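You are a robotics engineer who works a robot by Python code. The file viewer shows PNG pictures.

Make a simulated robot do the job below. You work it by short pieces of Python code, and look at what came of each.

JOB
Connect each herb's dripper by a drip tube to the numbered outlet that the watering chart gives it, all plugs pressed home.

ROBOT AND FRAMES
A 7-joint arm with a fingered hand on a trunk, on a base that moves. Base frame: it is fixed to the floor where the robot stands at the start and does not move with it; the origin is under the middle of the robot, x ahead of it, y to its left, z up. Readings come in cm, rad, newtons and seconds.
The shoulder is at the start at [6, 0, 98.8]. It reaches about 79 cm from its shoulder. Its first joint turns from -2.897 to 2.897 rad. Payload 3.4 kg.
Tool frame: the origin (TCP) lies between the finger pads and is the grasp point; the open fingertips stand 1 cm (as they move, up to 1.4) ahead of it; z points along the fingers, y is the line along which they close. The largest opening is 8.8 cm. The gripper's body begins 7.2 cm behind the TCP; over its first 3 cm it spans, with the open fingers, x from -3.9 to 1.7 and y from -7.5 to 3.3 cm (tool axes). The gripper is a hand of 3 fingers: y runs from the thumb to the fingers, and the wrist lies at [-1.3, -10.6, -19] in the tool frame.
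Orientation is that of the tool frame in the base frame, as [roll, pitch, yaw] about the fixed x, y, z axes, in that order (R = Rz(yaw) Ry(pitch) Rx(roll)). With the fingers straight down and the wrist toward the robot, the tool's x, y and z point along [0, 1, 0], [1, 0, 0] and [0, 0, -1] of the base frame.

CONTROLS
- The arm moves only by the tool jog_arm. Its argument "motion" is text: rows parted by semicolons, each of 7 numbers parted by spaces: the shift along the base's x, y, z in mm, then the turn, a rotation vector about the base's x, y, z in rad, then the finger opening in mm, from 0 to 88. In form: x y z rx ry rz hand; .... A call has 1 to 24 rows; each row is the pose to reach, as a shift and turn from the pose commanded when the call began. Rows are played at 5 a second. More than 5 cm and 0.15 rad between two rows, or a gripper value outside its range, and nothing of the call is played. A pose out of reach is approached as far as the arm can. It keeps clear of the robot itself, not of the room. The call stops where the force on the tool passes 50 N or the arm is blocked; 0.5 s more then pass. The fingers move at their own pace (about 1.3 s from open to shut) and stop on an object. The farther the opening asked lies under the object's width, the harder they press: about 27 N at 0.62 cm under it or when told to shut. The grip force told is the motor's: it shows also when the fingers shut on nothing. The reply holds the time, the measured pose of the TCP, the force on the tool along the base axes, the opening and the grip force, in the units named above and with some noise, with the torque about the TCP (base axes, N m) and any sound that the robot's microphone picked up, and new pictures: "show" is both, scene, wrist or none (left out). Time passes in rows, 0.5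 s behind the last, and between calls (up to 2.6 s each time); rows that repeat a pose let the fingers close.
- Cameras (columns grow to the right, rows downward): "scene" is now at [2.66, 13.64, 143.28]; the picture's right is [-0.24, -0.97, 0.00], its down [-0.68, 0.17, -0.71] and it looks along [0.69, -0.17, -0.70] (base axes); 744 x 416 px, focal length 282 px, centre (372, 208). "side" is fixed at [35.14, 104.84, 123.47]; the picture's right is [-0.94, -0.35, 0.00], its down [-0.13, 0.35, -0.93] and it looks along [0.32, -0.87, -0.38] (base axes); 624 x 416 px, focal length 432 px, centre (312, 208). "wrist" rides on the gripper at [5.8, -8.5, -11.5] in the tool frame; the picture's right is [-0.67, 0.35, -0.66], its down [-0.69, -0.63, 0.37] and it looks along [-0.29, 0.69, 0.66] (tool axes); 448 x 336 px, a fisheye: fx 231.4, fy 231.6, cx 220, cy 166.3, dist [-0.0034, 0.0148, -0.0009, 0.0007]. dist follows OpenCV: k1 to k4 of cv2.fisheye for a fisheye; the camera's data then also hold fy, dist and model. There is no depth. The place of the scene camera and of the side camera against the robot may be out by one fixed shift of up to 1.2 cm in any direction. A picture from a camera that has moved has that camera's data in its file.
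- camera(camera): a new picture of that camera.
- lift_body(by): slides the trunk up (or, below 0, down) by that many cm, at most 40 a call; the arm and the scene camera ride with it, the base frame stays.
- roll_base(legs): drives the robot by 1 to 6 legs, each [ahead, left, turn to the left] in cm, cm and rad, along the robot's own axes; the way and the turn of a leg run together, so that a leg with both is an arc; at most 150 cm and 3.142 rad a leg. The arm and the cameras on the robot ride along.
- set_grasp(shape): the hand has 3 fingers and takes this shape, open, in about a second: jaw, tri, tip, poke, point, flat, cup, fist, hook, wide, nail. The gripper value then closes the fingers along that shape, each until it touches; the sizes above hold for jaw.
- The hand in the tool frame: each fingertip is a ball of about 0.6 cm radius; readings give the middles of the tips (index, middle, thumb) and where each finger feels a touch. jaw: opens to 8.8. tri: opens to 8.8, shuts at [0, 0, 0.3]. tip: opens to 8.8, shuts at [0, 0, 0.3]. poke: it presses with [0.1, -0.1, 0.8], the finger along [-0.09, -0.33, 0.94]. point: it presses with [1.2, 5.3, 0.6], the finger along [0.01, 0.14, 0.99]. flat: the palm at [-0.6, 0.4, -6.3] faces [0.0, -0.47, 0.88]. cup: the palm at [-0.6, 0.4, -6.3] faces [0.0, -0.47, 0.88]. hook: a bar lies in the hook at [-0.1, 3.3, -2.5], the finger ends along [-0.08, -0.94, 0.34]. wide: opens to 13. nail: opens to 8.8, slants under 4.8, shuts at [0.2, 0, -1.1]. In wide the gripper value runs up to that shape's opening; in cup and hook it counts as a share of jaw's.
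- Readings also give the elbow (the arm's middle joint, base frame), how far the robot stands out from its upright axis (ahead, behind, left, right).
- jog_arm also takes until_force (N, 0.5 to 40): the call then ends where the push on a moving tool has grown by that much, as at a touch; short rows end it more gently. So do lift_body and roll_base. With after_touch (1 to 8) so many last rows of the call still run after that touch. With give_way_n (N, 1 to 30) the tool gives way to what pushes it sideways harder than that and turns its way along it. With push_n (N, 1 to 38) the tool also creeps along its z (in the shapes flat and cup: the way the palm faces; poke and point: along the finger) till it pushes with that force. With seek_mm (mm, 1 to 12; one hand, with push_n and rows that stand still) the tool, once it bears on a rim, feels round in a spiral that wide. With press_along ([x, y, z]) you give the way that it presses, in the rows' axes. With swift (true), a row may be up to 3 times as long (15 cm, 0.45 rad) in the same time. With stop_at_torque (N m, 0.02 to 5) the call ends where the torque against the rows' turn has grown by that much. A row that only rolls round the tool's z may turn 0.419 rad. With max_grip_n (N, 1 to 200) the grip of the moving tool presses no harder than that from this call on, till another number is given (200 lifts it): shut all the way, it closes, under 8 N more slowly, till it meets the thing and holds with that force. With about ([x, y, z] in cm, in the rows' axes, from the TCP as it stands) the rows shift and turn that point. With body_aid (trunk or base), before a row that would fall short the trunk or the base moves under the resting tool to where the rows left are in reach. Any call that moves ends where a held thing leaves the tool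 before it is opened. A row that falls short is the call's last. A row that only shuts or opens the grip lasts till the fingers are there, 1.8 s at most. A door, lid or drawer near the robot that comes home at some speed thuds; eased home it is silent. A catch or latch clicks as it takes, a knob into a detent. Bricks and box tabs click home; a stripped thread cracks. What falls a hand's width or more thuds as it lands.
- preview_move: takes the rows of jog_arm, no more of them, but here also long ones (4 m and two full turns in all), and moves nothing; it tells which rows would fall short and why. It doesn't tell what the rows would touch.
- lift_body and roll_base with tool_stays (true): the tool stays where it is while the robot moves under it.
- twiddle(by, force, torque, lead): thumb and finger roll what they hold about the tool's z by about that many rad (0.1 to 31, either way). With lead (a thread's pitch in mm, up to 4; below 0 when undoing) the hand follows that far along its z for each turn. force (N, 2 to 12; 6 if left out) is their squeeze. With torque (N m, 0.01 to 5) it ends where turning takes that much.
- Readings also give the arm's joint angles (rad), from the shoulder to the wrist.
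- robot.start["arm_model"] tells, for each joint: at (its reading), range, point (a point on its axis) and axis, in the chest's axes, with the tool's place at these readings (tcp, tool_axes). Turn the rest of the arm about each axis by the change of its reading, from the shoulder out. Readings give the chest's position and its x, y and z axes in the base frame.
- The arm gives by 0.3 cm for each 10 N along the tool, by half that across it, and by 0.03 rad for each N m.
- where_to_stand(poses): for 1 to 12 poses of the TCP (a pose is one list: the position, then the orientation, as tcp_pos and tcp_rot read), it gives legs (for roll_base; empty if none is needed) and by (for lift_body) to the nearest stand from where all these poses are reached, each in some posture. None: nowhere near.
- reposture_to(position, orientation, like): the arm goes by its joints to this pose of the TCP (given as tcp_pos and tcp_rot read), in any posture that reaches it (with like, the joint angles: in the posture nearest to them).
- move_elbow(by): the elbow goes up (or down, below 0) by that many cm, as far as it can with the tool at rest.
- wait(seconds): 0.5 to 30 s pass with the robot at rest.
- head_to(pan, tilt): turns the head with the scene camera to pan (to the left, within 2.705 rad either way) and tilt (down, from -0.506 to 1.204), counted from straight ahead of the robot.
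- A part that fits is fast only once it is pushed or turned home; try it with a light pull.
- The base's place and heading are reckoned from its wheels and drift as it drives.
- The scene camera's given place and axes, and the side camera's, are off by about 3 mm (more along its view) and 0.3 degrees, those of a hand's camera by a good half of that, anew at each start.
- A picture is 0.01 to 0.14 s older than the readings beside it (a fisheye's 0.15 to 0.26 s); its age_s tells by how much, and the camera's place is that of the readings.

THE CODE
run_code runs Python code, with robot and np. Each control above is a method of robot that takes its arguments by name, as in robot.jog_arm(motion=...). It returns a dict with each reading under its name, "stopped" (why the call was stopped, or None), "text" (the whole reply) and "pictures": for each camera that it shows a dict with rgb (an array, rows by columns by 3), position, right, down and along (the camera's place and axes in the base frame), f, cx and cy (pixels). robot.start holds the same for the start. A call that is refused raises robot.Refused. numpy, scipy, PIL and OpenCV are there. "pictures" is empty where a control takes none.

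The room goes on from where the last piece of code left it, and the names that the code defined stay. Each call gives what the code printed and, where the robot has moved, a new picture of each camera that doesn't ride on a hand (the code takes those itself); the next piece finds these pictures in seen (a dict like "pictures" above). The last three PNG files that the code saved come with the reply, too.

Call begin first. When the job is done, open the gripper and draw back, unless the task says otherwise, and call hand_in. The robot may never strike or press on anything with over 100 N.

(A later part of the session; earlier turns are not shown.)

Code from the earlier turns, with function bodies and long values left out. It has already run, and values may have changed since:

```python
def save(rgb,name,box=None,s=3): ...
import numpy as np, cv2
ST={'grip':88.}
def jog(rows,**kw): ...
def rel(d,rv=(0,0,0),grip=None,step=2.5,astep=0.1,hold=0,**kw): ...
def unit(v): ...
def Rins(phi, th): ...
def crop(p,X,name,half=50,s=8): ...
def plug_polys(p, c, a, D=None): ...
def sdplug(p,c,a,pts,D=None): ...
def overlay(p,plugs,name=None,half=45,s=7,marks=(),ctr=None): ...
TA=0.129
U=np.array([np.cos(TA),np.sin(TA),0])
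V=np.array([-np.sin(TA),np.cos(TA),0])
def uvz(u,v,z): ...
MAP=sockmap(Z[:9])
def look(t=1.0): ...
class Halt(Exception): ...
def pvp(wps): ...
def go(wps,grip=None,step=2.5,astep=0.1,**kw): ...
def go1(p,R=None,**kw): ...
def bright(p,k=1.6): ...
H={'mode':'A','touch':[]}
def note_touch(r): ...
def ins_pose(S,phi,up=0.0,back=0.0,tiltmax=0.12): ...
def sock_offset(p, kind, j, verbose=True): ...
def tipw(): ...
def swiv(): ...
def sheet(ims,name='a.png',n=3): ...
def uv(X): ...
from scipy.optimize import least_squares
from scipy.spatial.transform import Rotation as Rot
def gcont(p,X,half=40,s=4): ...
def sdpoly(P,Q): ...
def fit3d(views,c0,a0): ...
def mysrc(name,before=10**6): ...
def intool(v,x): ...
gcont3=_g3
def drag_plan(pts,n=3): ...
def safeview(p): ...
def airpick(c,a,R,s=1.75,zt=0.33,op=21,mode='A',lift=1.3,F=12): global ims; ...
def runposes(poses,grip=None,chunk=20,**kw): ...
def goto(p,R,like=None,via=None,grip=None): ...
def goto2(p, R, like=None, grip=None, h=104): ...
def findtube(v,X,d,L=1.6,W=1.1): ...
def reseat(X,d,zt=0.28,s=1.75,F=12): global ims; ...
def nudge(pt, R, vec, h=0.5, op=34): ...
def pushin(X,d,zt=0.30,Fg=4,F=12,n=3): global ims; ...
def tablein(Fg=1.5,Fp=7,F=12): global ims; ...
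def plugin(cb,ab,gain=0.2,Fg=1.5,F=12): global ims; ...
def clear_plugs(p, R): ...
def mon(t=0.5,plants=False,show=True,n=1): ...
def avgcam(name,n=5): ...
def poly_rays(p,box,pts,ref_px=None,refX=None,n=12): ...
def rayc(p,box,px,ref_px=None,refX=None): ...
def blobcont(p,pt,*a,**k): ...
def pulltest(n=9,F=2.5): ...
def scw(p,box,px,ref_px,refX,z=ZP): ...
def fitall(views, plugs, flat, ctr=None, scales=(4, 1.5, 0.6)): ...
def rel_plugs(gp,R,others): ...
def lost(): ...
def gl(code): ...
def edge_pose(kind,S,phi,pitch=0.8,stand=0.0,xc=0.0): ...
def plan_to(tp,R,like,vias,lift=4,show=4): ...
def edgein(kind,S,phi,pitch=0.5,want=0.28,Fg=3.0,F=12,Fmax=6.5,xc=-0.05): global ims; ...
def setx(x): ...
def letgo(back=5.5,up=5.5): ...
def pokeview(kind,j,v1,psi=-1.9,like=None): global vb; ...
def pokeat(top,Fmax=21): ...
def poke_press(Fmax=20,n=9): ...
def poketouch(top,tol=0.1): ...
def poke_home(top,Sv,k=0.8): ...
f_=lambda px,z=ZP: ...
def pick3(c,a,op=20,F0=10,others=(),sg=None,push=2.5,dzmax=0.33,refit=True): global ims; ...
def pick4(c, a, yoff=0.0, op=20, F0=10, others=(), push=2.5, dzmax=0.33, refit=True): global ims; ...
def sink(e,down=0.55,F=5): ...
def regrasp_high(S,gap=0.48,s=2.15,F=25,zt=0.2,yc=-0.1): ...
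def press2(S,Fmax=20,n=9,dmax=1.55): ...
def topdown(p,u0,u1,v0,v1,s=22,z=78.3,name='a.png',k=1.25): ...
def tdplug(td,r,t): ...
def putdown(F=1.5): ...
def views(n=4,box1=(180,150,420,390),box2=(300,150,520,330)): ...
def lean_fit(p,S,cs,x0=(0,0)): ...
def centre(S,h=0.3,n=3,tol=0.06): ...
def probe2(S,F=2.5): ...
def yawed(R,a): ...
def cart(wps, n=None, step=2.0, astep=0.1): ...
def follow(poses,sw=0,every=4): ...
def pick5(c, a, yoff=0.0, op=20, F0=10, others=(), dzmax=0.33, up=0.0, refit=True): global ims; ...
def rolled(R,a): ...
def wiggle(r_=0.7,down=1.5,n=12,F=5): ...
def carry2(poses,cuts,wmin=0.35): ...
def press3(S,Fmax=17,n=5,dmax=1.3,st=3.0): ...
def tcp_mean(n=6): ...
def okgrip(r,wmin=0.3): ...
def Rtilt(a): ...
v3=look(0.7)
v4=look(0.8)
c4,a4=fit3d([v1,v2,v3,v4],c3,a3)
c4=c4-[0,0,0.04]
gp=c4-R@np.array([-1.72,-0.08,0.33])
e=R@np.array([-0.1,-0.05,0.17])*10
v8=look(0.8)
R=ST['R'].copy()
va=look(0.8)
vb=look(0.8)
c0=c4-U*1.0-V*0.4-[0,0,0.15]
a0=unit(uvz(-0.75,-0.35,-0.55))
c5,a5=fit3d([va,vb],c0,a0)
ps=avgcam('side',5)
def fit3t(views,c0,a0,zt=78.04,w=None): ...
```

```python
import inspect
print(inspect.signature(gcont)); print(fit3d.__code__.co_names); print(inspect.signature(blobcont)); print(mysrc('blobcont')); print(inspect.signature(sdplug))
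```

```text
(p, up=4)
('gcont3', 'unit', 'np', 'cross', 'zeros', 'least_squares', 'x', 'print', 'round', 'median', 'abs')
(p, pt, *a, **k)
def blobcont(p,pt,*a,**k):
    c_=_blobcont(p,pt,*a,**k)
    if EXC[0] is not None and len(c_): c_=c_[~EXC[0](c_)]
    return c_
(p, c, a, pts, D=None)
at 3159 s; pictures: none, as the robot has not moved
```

```python
def fit3t(views,c0,a0,zt=78.04,w=None):
    conts=[gcont3(v,c0-a0*1.2) for v in views]; w=w or [1]*len(views)
    e1=unit(np.cross(a0,[0.1,0.2,1])); e2=np.cross(a0,e1); t0=c0+a0*1.08
    def ca(x):
        a=unit(a0+e1*x[2]+e2*x[3]); t=np.array([t0[0]+x[0],t0[1]+x[1],zt]); return t-a*1.08,a
    def f(x):
        c,a=ca(x)
        return np.r_[np.concatenate([(sdplug(v,c,a,Q)-x[4])*k for v,Q,k in zip(views,conts,w)]),x[:2]*0.3,(x[4]-0.3)*2]
    x=np.zeros(5)
    for sc_ in (4,1.5,0.6): x=least_squares(f,x,loss='cauchy',f_scale=sc_,x_scale=0.1).x
    c,a=ca(x); print('fit3t',x.round(2),np.median(np.abs(f(x))).round(2),uv(c),uv(a)); return c,a
c6,a6=fit3t([va,vb],c5,a5)
R=Rtilt(a6); gp=c6-R@np.array([-1.55,-0.1,0.22])
go1(gp-R[:,2]*4.0+[0,0,1],R,grip=21); v3=look(0.7)
go1(gp-R[:,2]*1.6,R,step=1.0); v4=look(0.8); print(ST['q'],swiv())
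c7,a7=fit3t([va,vb,v3,v4],c6,a6,w=[0.5,0.5,1,1])
R=Rtilt(a7); gp=c7-R@np.array([-1.55,-0.1,0.25])
go1(gp,R,step=0.3,until_force=2.0); v8=look(0.8); e=gp-ST['p']; print('err',R.T@e,ST['r'].get('touch'))
sheet([overlay(bright(v4,1.3),[(c7,a7)],half=36,s=6),intool(v8,[1.55,-0.1,0.25,0,0])],n=2)
ps=avgcam('side',5); crop(ps,c4,'c.png',24,20)
```

```text
fit3t [-0.2   0.02  0.03 -0.1   0.38] 0.18 [77.6  17.72 78.55] [-0.77 -0.43 -0.47]
[-0.33  0.9  -0.35  1.96  0.57 -0.37  0.82] -0.2921217650666196
fit3t [-0.06  0.03 -0.02  0.1   0.16] 0.34 [77.49 17.76 78.63] [-0.72 -0.43 -0.55]
err [-0.13 -0.15 -0.03] None
at 3166 s; pictures: scene, side, a.png, c.png
```

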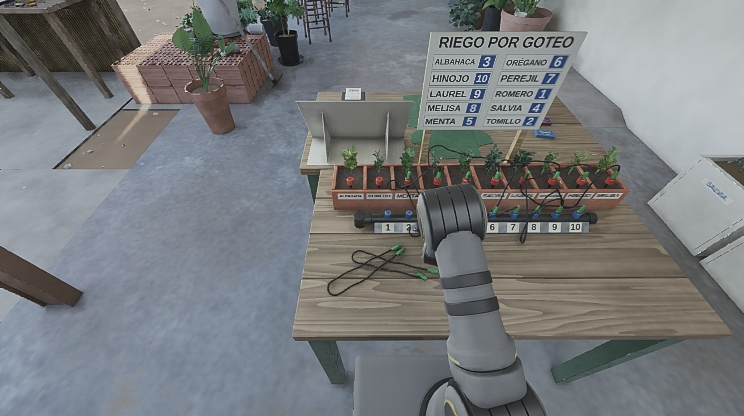

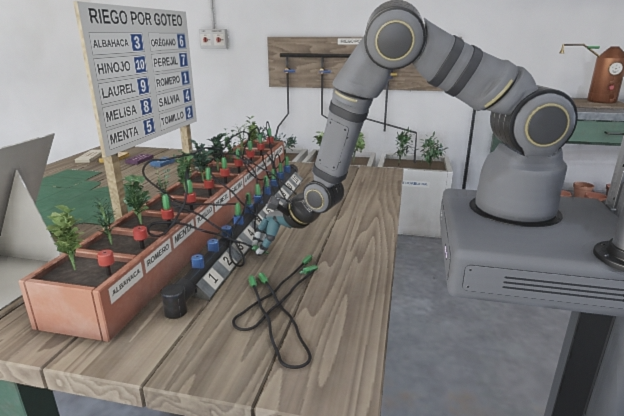

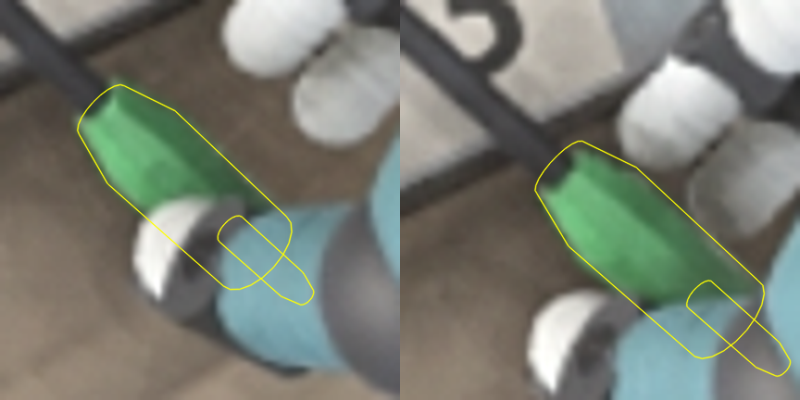

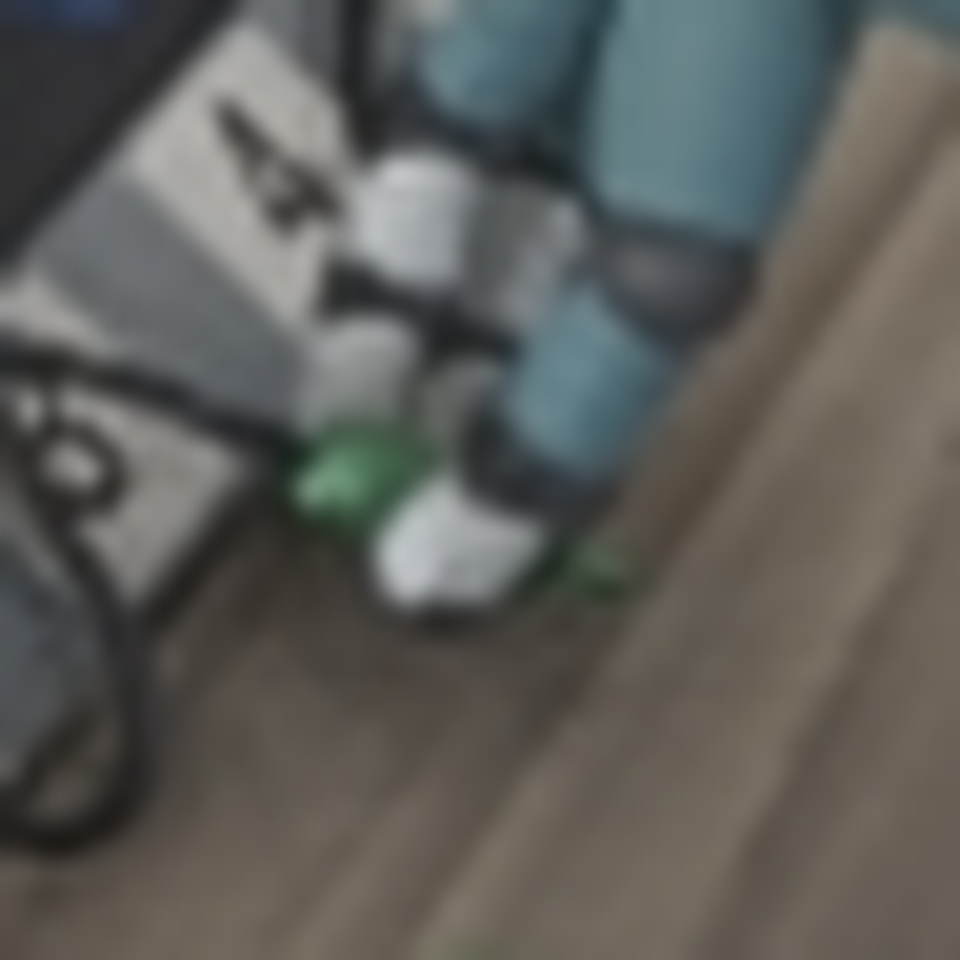

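```python
R=ST['R'].copy(); e=R@np.array([-0.15,-0.03,0.0])*10
jog([[*e,0,0,0,21]]*3); v8=look(0.6); im0=intool(v8,[1.55,-0.1,0.25,0,0])
r=jog([[0,0,0,0,0,0,0]]*4,max_grip_n=10); print('shut',r['width'],r['grip_force'],r.get('touch'))
H.update(mode='A',touch=[],x=np.array([1.6,-0.1,0.33,0.02,0.0]),snap=False); note_touch(r); ims=[im0]
for i in range(2): mon(1.0,n=2); print(ST['r'].get('touch'),ST['r']['mean force'])
sheet(ims)
```

```text
shut 0.49 10.0 [[0.57, 0.67, -1.09], None, None]
t 3170 w 0.21 g 9.7 x [ 1.32 -0.08  0.34  0.07 -0.12 -0.03] tip [-2.38 -0.24  0.62] (0.52, 25, -0.13, 0.04) ('TOUCH', [[0.63, 0.69, -1.15], None, None])
[[0.63, 0.69, -1.15], None, None] [0.14, 0.0, 0.09]
t 3172 w 0.21 g 10.4 x [ 1.15 -0.08  0.31  0.04 -0.09 -0.04] tip [-2.22 -0.18  0.5 ] (0.46, 27, -0.13, 0.04) ('TOUCH', [[0.6, 0.63, -1.11], None, None])
[[0.6, 0.63, -1.11], None, None] [0.08, -0.12, 0.2]
at 3172 s; pictures: scene, side, a.png
```

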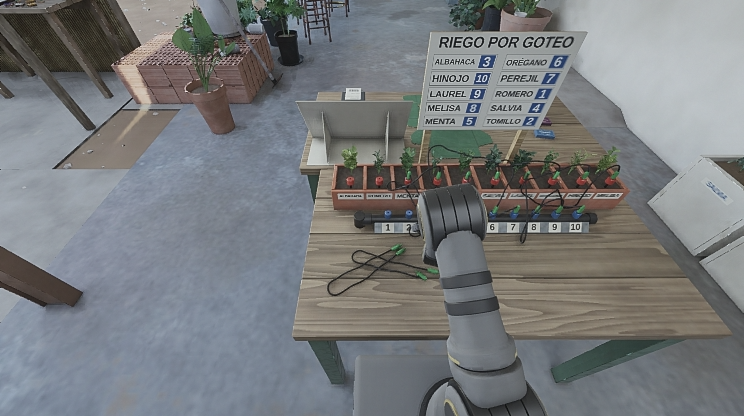

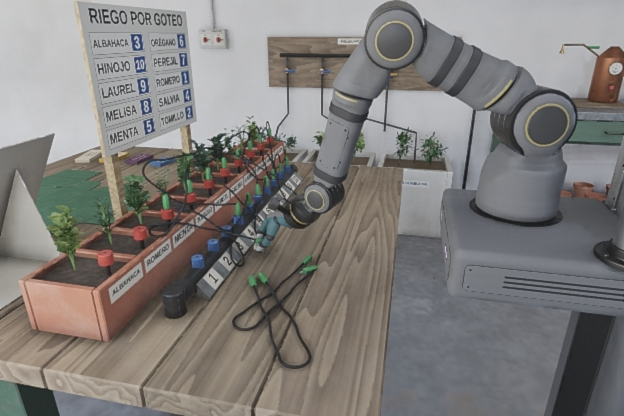

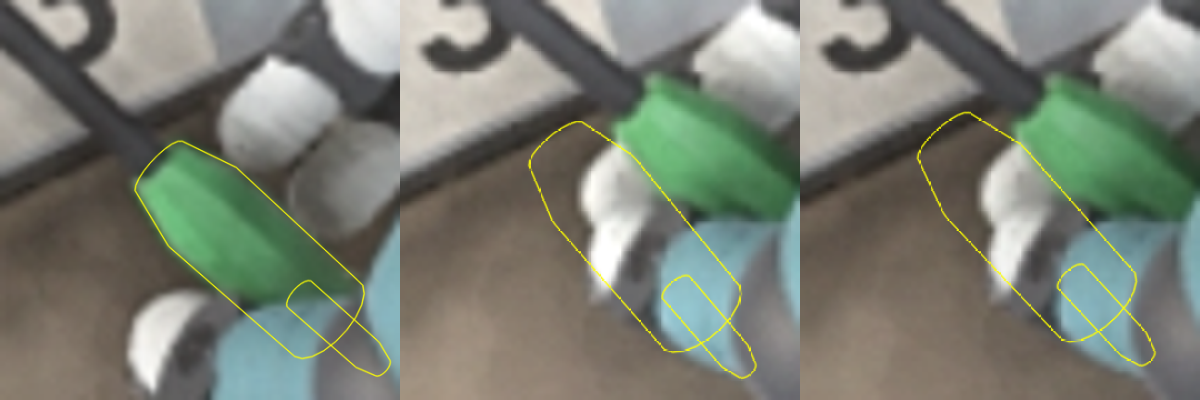

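```python
R=ST['R'].copy(); e=R@np.array([0,0,-0.15])*10
jog([[0,0,0,0,0,0,10]]*2+[[0,0,0,0,0,0,21]]*2+[[*e,0,0,0,21]]*3); v8=look(0.8)
sheet([intool(v8,[1.55,-0.1,0.3,0,0])],n=1); print(ST['r'].get('touch'))
ps=avgcam('side',5); crop(ps,c4,'c.png',24,20)
```

```text
None
at 3175 s; pictures: scene, side, a.png, c.png
```

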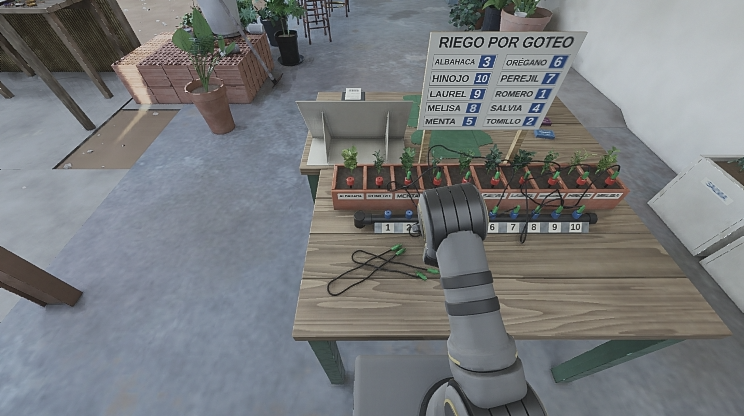

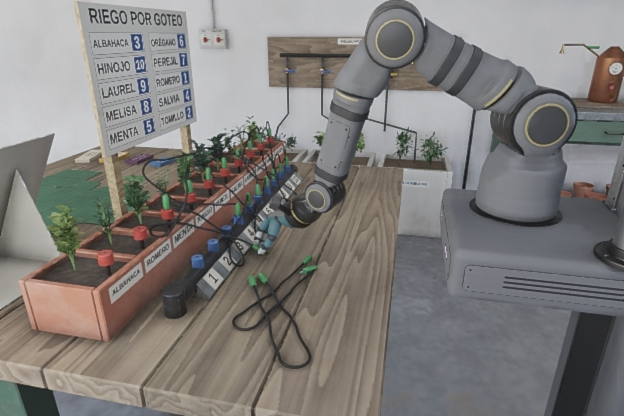

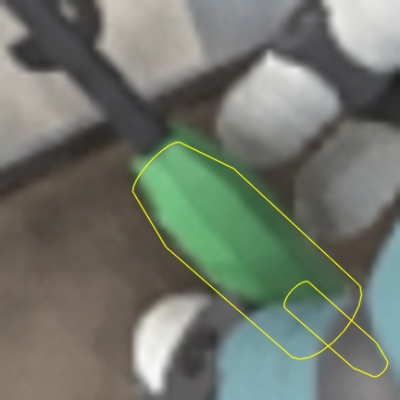

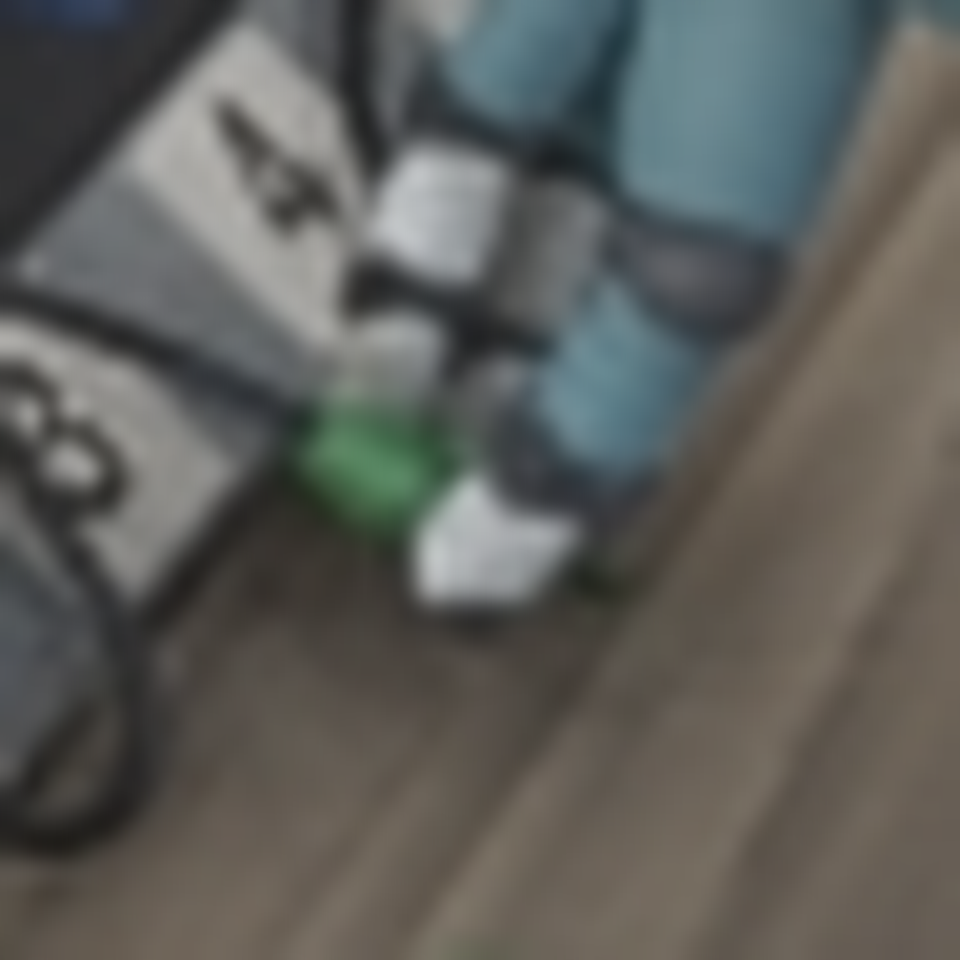

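```python
R=ST['R'].copy(); e=R@np.array([0.08,0,-0.15])*10
jog([[*e,0,0,0,21]]*3); v8=look(0.6); im0=intool(v8,[1.55,-0.1,0.3,0,0])
r=jog([[0,0,0,0,0,0,0]]*5,max_grip_n=4); print('shut',r['width'],r['grip_force'],r.get('touch'))
H.update(mode='A',touch=[],x=np.array([1.55,-0.1,0.33,0.02,0.0]),snap=False); ims=[im0]
for i in range(2): mon(1.0,n=2); print(ST['r'].get('touch'),ST['r']['mean force'])
sheet(ims)
```

```text
shut 0.83 3.9 [[0.52, 0.66, 0.35], [-0.91, 0.35, 0.3], [-0.1, -0.69, 0.33]]
t 3180 w 0.83 g 3.8 x [ 1.66 -0.1   0.53  0.08 -0.06  0.24] tip [-2.72 -0.33  0.7 ] (0.17, 56, np.float64(-0.08), np.float64(0.11)) 
[[0.55, 0.64, 0.39], [-0.88, 0.39, 0.26], [-0.07, -0.72, 0.32]] [-0.13, 0.11, -0.07]
t 3181 w 0.83 g 4.4 x [ 1.68 -0.07  0.57  0.09 -0.06  0.19] tip [-2.75 -0.32  0.72] (0.2, 55, np.float64(-0.06), np.float64(0.12)) 
[[0.42, 0.65, 0.34], [-0.96, 0.45, 0.35], [-0.1, -0.66, 0.25]] [-0.09, 0.23, 0.25]
at 3181 s; pictures: scene, side, a.png
```

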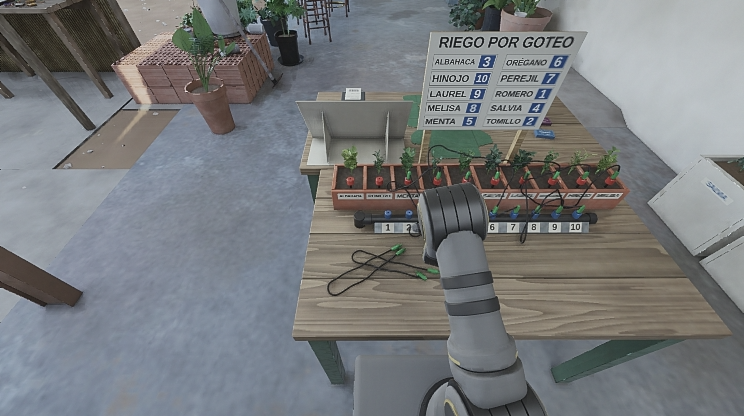

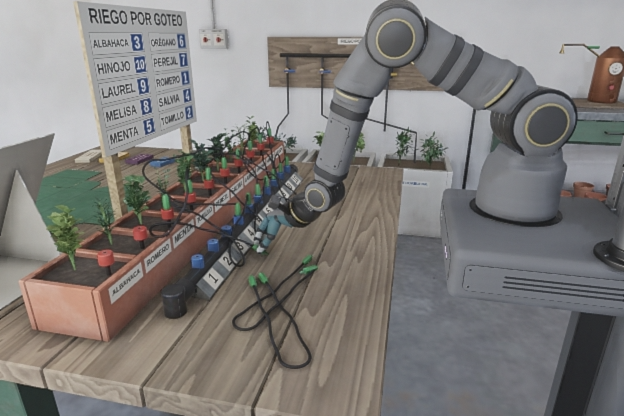

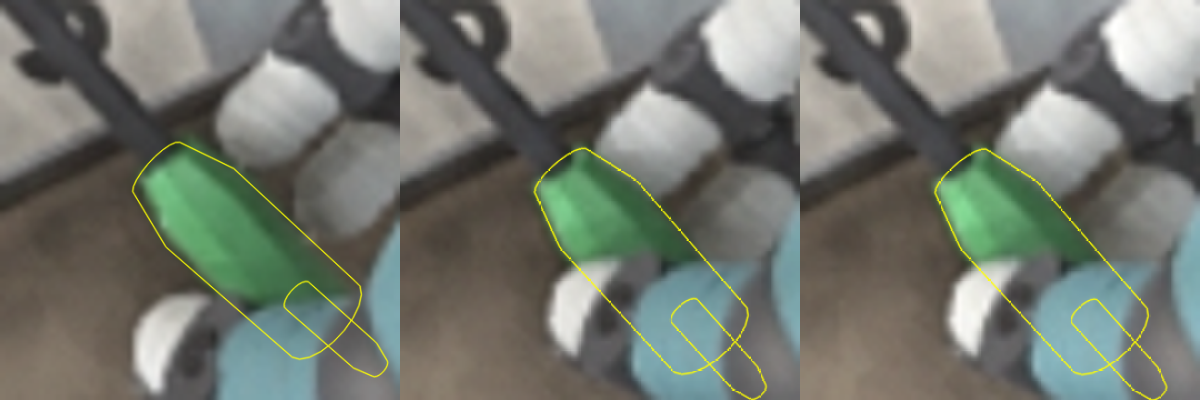

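```python
def reclose(d,F=4,op=19,x0=(1.6,-0.1,0.35,0.03,0.0)):
    global ims
    R=ST['R'].copy(); e=R@np.array(d)*10
    jog([[0,0,0,0,0,0,op]]*2+[[*e,0,0,0,op]]*3); v8=look(0.6); im0=intool(v8,list(x0))
    r=jog([[0,0,0,0,0,0,0]]*5,max_grip_n=F); print('shut',r['width'],r['grip_force'],r.get('touch'))
    H.update(mode='A',touch=[],x=np.array(x0),snap=False); ims=[im0]
    for i in range(2): mon(0.8,n=2); print(ST['r'].get('touch'),ST['r']['mean force'])
reclose([-0.06,0,0.17]); sheet(ims)
```

```text
shut 0.59 4.1 [[0.56, 0.57, 0.35], [-0.93, 0.47, 0.26], [0.06, -0.7, 0.37]]
t 3187 w 0.59 g 4.3 x [ 1.62 -0.08  0.5   0.06 -0.02  0.16] tip [-2.69 -0.25  0.54] (0.18, 55, np.float64(-0.06), np.float64(0.08)) 
[[0.59, 0.59, 0.3], [-0.89, 0.49, 0.22], [0.06, -0.65, 0.32]] [0.03, 0.2, -0.25]
t 3188 w 0.59 g 3.5 x [ 1.63 -0.08  0.48  0.05 -0.03  0.12] tip [-2.7  -0.21  0.55] (0.16, 55, np.float64(-0.07), np.float64(0.05)) 
[[0.68, 0.51, 0.32], [-0.88, 0.5, 0.35], [-0.04, -0.64, 0.38]] [-0.4, 0.08, 0.22]
at 3188 s; pictures: scene, side, a.png
```

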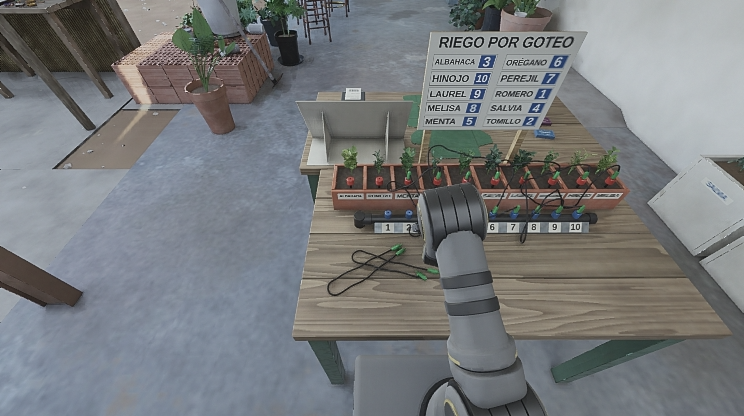

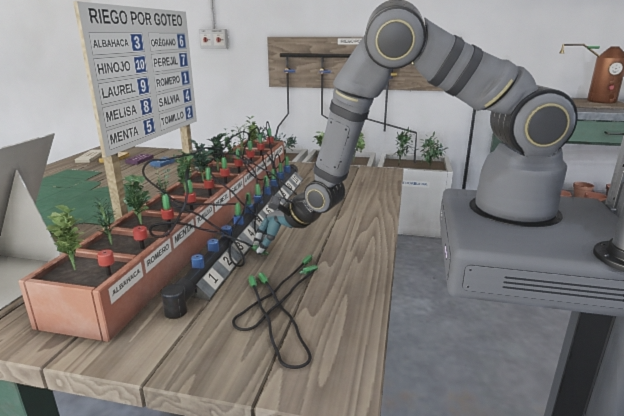

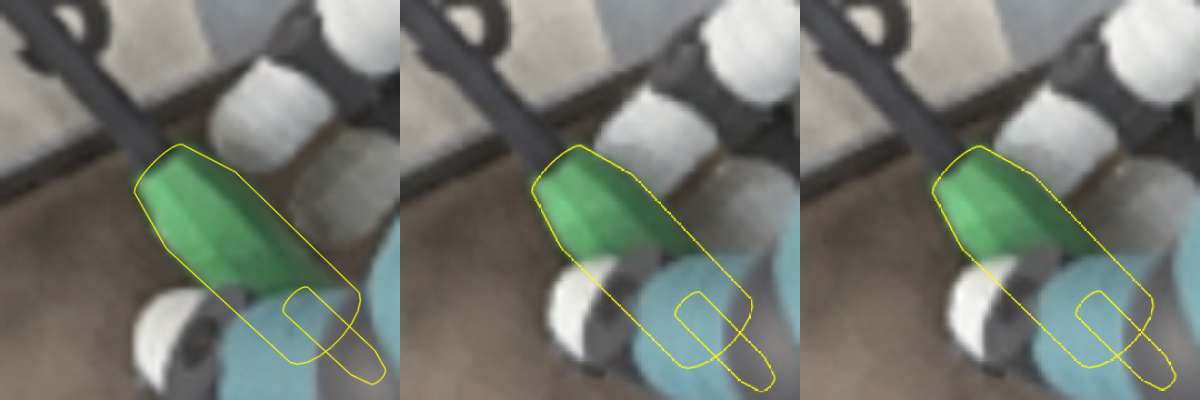

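```python
reclose([0,0,0.15]); sheet(ims)
```

```text
shut 0.86 3.7 [[0.46, 0.53, 0.25], [-0.94, 0.35, 0.3], [-0.01, -0.73, 0.35]]
t 3194 w 0.86 g 3.8 x [ 1.67 -0.11  0.38  0.07  0.01  0.07] tip [-2.74 -0.31  0.35] (0.22, 59, np.float64(-0.11), np.float64(0.1)) 
[[0.48, 0.5, 0.26], [-0.93, 0.37, 0.31], [-0.03, -0.65, 0.29]] [0.13, -0.26, -0.03]
t 3195 w 0.68 g 3.2 x [ 1.69 -0.15  0.39  0.07  0.03 -0.05] tip [-2.76 -0.33  0.31] (0.11, 58, np.float64(-0.15), np.float64(0.09)) 
[[0.43, 0.48, 0.23], [-0.91, 0.39, 0.31], [-0.01, -0.8, 0.28]] [0.11, 0.15, 0.05]
at 3195 s; pictures: scene, side, a.png
```

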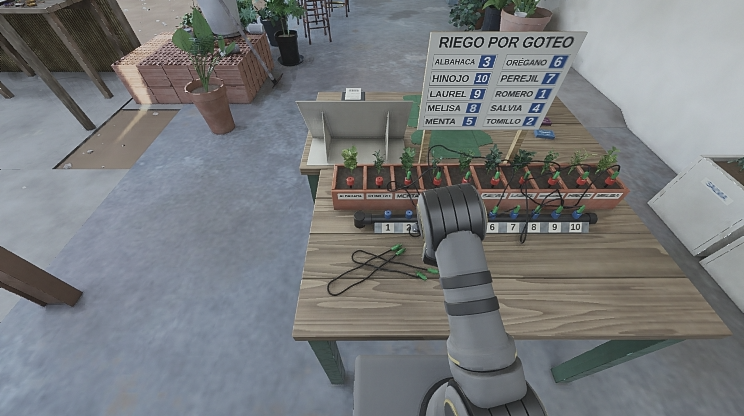

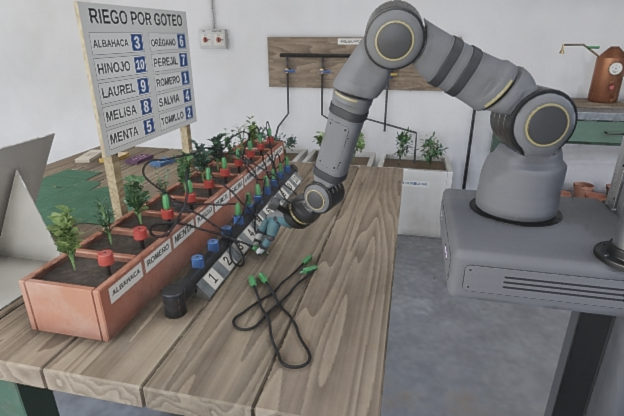

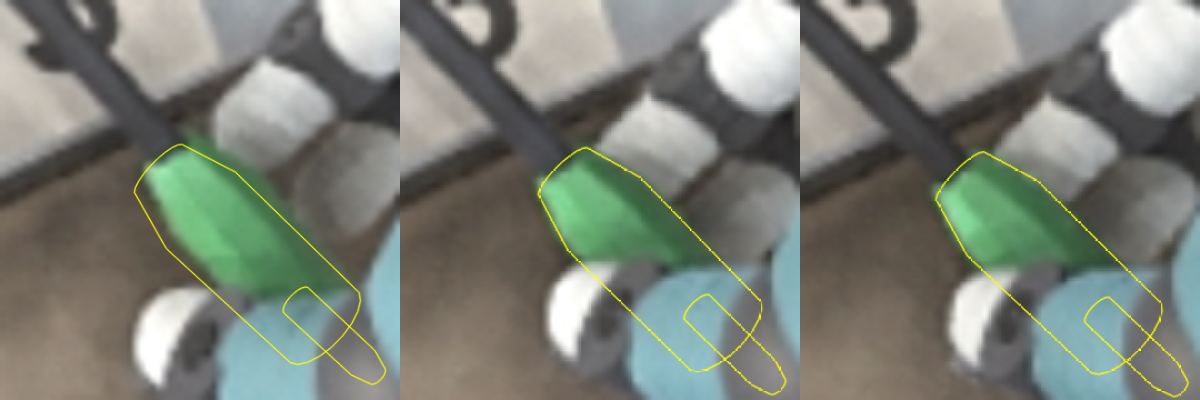

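```python
r=jog([[0]*7]*3,max_grip_n=9); print(r['width'],r['grip_force'],r.get('touch')); ims=[]
mon(1.0,n=2); print(ST['r'].get('touch'))
rel([0,0,1.5],step=0.6); mon(0.5,n=2); lost(); print(ST['r'].get('touch'))
mon(2.0,n=2); print(ST['r'].get('touch'),ST['q'],swiv())
sheet(ims)
```

```text
0.74 9.0 [[0.57, 0.43, 0.23], [-0.86, 0.38, 0.18], [0.0, -0.8, 0.24]]
t 3197 w 0.71 g 9.0 x [ 1.65 -0.14  0.37  0.07  0.01  0.02] tip [-2.72 -0.34  0.35] (0.11, 55, np.float64(-0.14), np.float64(0.09)) 
[[0.51, 0.53, 0.31], [-0.97, 0.41, 0.22], [-0.03, -0.74, 0.34]]
t 3200 w 0.61 g 8.7 x [ 1.62 -0.14  0.37  0.08  0.01  0.02] tip [-2.7  -0.35  0.35] (0.15, 57, np.float64(-0.14), np.float64(0.09)) 
[[0.48, 0.58, 0.34], [-0.98, 0.41, 0.25], [-0.02, -0.71, 0.34]]
t 3202 w 0.59 g 9.5 x [ 1.65 -0.13  0.37  0.07 -0.01  0.06] tip [-2.72 -0.32  0.39] (0.15, 55, np.float64(-0.13), np.float64(0.08)) 
[[0.53, 0.52, 0.25], [-0.9, 0.45, 0.29], [-0.03, -0.64, 0.3]] [-0.22  0.89 -0.25  1.99  0.43 -0.5   0.91] -0.21011465831523982
at 3202 s; pictures: scene, side, a.png
```

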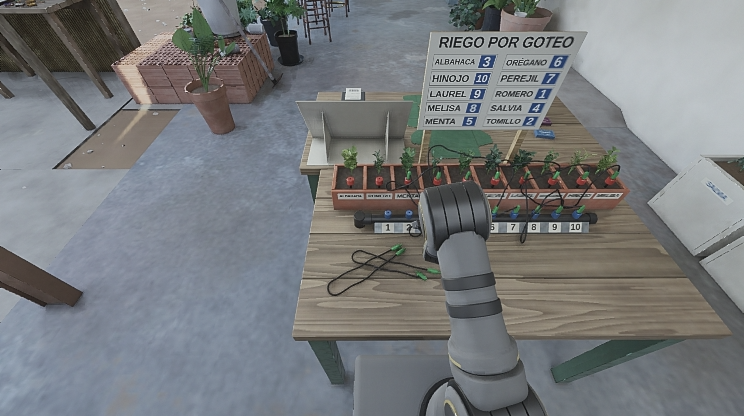

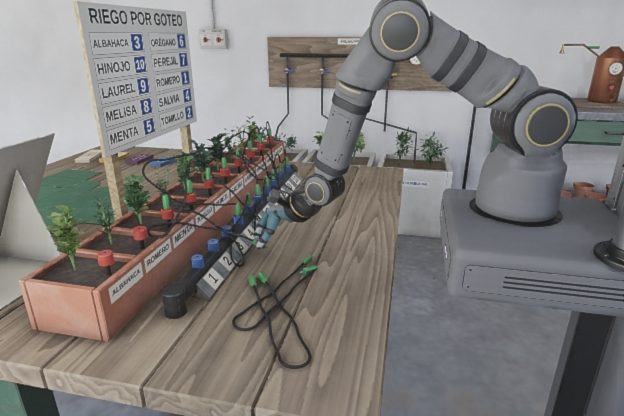

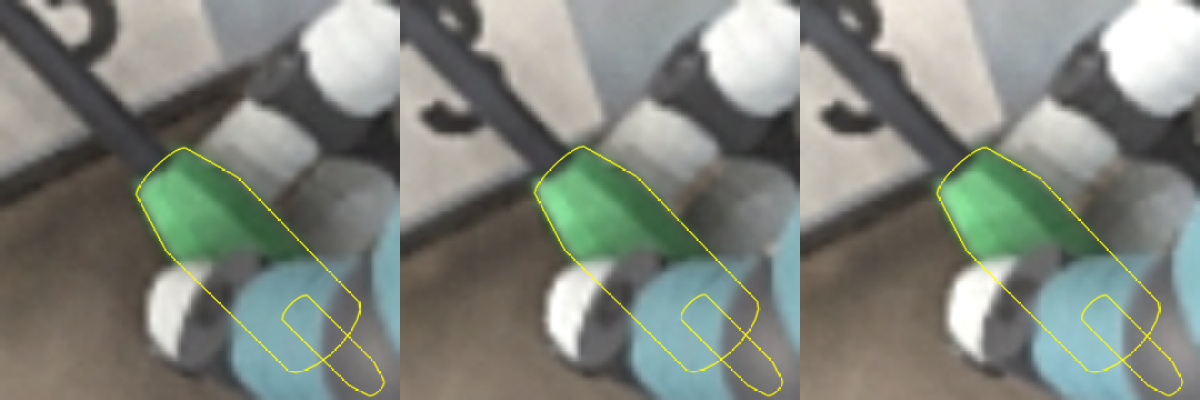

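```python
def carry3(poses,every=3,tol=0.11):
    z0=H['x'][2]; i0=0
    for i in list(range(every,len(poses)-1,every))+[len(poses)]:
        runposes(poses[i0:i]); i0=i; mon(0.5); lost(); t=ST['r'].get('touch'); print('    ',t,uv(ST['p']),'sw %.2f'%swiv())
        if abs(H['x'][2]-z0)>tol or abs(H['x'][4])>0.3 or H['x'][0]>2.0: sheet(ims); raise Halt('creeping at %d'%i)
def hp_now():
    R=ST['R']; return np.arctan2(-R[0,1]*-1,-R[1,1]),np.arccos(np.clip(R[2,0],-1,1))
h0,t0=hp_now(); print(h0,t0,Rot.from_matrix(Rins(h0,t0)@ST['R'].T).magnitude())
W1=[(ST['p'],h0,t0),(uvz(78.5,21,85.5),0.4,0.55),(uvz(80,24,89),TA,0.15)]
poses=cart(W1); follow(poses,every=3); print(len(poses)); print(pvp(poses[::2]))
ims=[]
carry3(poses)
views(3,(130,130,380,330),(320,140,500,275))
```

```text
0.6534012442682053 0.9905235292474471 0.0006122370077127486
0 [78.39 18.7  81.96] [ 0.01  0.86  0.    2.02  0.51 -0.65  0.74] m 0.54 jump 0.16 wd 36.3
3 [78.46 20.08 84.08] [-0.07  0.87  0.    2.09  0.55 -0.87  0.99] m 0.48 jump 0.07 wd 35.0
6 [78.8 21.6 86.2] [-0.18  0.93 -0.    2.07  0.7  -1.09  1.17] m 0.49 jump 0.08 wd 35.3
9 [79.7 23.4 88.3] [-0.32  1.03 -0.    1.93  0.96 -1.28  1.29] m 0.63 jump 0.09 wd 38.3
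10 [80. 24. 89.] [-0.36  1.08 -0.    1.87  1.04 -1.35  1.31] m 0.66 jump 0.08 wd 39.7
11
every row is in reach
t 3204 w 0.64 g 9.0 x [ 1.62 -0.12  0.33  0.05  0.01  0.08] tip [-2.7  -0.26  0.3 ] (0.14, 58, np.float64(-0.12), np.float64(0.06)) 
     [[0.6, 0.51, 0.37], [-0.85, 0.51, 0.37], [0.02, -0.69, 0.33]] [78.58 19.72 83.33] sw -0.16
t 3206 w 0.63 g 8.6 x [ 1.62 -0.11  0.33  0.05  0.03  0.09] tip [-2.7  -0.25  0.25] (0.1, 59, np.float64(-0.12), np.float64(0.05)) 
     [[0.65, 0.49, 0.3], [-0.9, 0.42, 0.29], [0.0, -0.7, 0.33]] [78.65 20.99 85.64] sw -0.11
t 3207 w 0.67 g 9.1 x [ 1.55 -0.12  0.35  0.06  0.02  0.18] tip [-2.63 -0.27  0.31] (0.22, 62, np.float64(-0.12), np.float64(0.07)) 
     [[0.6, 0.52, 0.36], [-0.93, 0.35, 0.25], [0.02, -0.72, 0.42]] [79.21 22.75 87.56] sw -0.05
t 3209 w 0.61 g 9.1 x [ 1.56 -0.12  0.37  0.06  0.05  0.14] tip [-2.64 -0.28  0.24] (0.16, 63, np.float64(-0.12), np.float64(0.07)) 
     [[0.5, 0.52, 0.29], [-0.88, 0.41, 0.33], [0.04, -0.73, 0.27]] [79.97 23.97 88.98] sw -0.01
at 3209 s; pictures: scene, side, a.png, b.png, c.png
```

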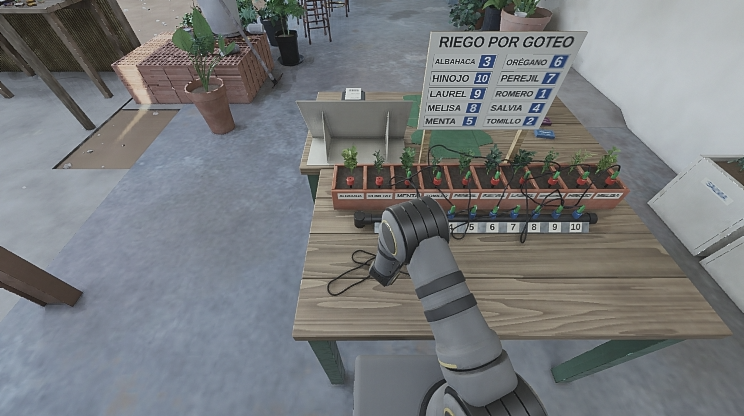

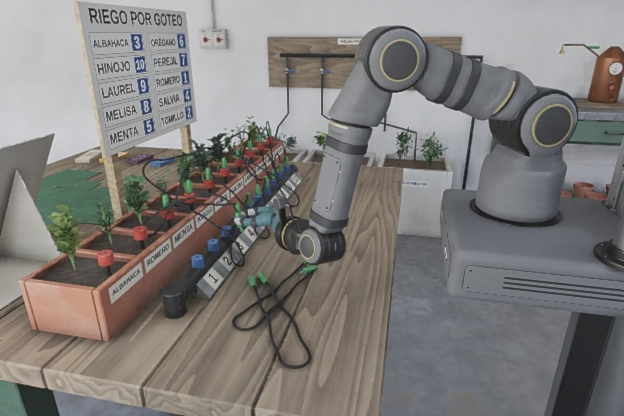

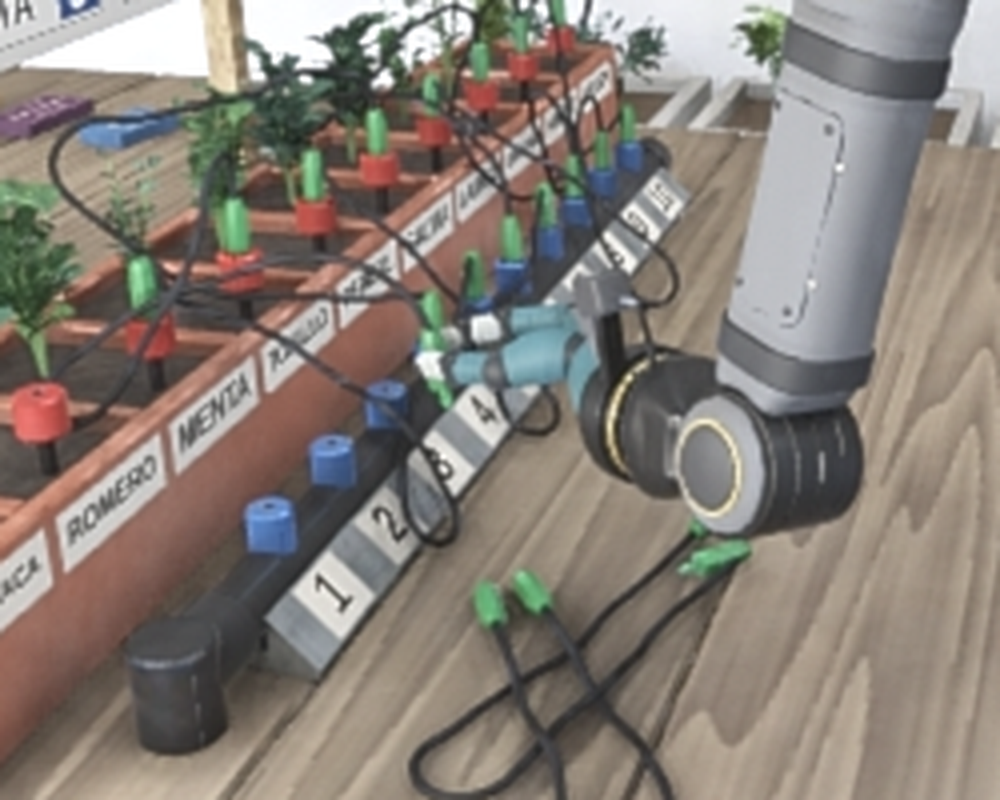

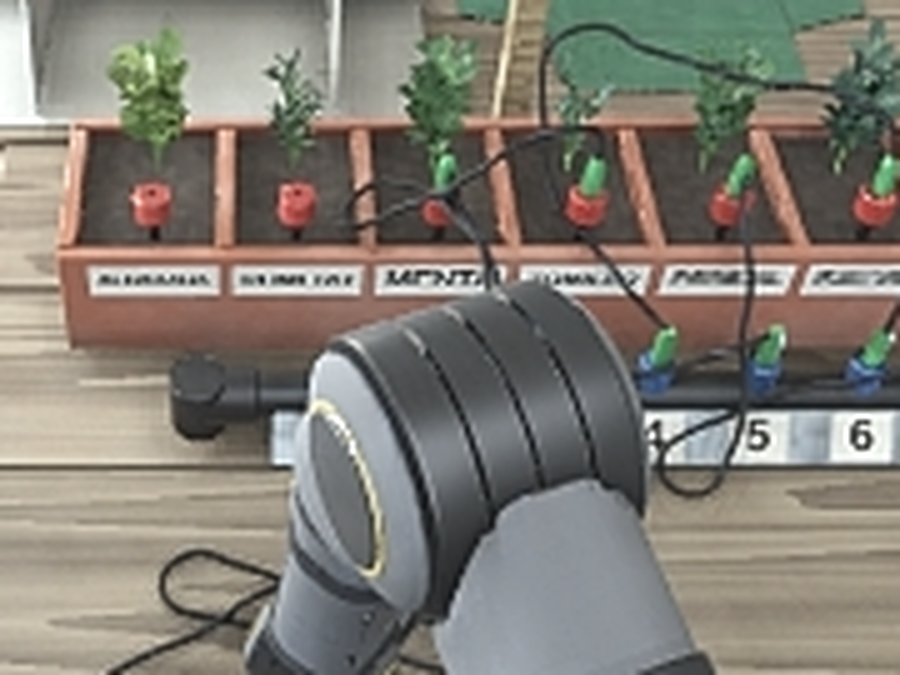

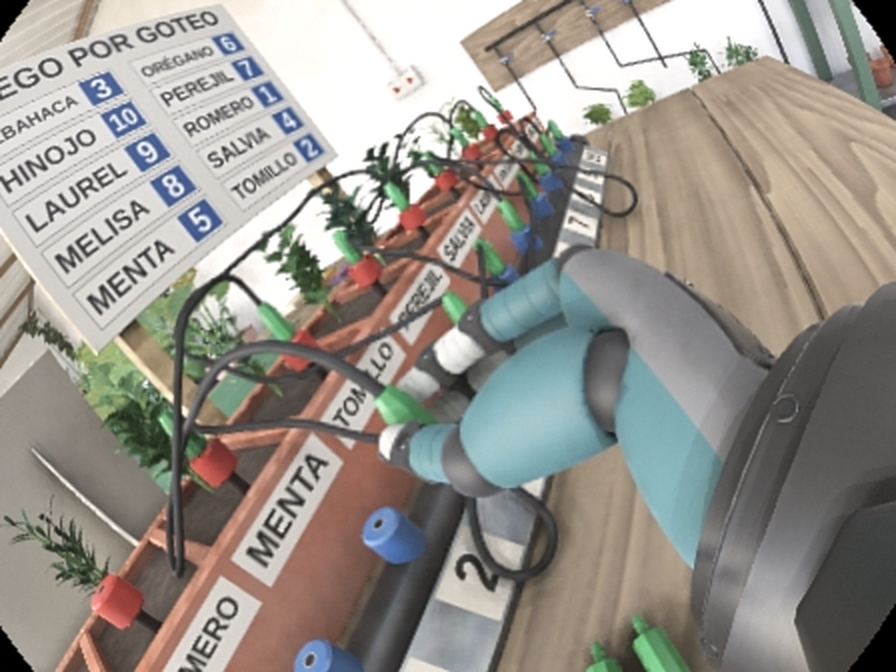

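```python
p=mon(0.5,n=2); xk=H['x'][:5].copy(); d=sock_offset(p,'b',1); S=MAP['b'][1]+d; print(uv(S))
phi=0.0
tp,R=ins_pose(S,phi,1.6,1.5); go([(tp,R)],grip=0,step=1.5); p=mon(0.6,n=2); d1=sock_offset(p,'b',1); S=MAP['b'][1]+(d+d1)/2
tp,R=ins_pose(S,phi,0.7); go([(tp+[0,0,0.6],R),(tp,R)],grip=0,step=0.9); p=mon(0.7,n=2); lost()
d2=sock_offset(p,'b',1)
print(ST['r'].get('touch'),ST['q'],swiv(),ST['r']['mean force'],ST['r']['width']); print('tip-S',uv(tipw()-S),'axis',uv(ST['R']@H['a']))
ps=avgcam('side',5); crop(ps,S+[0,0,1.5],'c.png',24,20); save(bright(ps,1.3)['rgb'],'b.png',(100,150,330,330),4)
sheet([intool(p,H['x'][:5])],n=1)
```

```text
t 3210 w 0.61 g 9.6 x [ 1.57 -0.11  0.38  0.06  0.04  0.11] tip [-2.65 -0.26  0.29] (0.17, 62, np.float64(-0.11), np.float64(0.06)) 
   offset [-0.02  0.1  -0.08] holes ['b1'] outlines ['b1'] 0.15
[85.81 25.38 84.1 ]
t 3212 w 0.61 g 9.6 x [ 1.57 -0.12  0.36  0.06  0.05  0.16] tip [-2.65 -0.27  0.24] (0.2, 62, np.float64(-0.12), np.float64(0.06)) 
   offset [-0.03  0.18  0.03] holes ['b1'] outlines ['b1', 'r1'] 0.25
t 3214 w 0.60 g 8.6 x [ 1.66 -0.12  0.39  0.07  0.09  0.09] tip [-2.72 -0.31  0.14] (0.09, 59, np.float64(-0.12), np.float64(0.1)) 
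   offset [-0.02  0.02 -0.02] holes [] outlines ['b1', 'b2', 'r1', 'r2'] 0.32
[[0.54, 0.58, 0.34], [-0.88, 0.33, 0.36], [-0.01, -0.68, 0.29]] [-0.38  1.32 -0.04  1.47  1.04 -1.38  1.27] -0.0433718850587559 [-0.13, 0.01, -0.28] 0.6
tip-S [-0.08 -0.09  0.57] axis [-0.09  0.04 -0.99]
at 3215 s; pictures: scene, side, c.png, b.png, a.png
```

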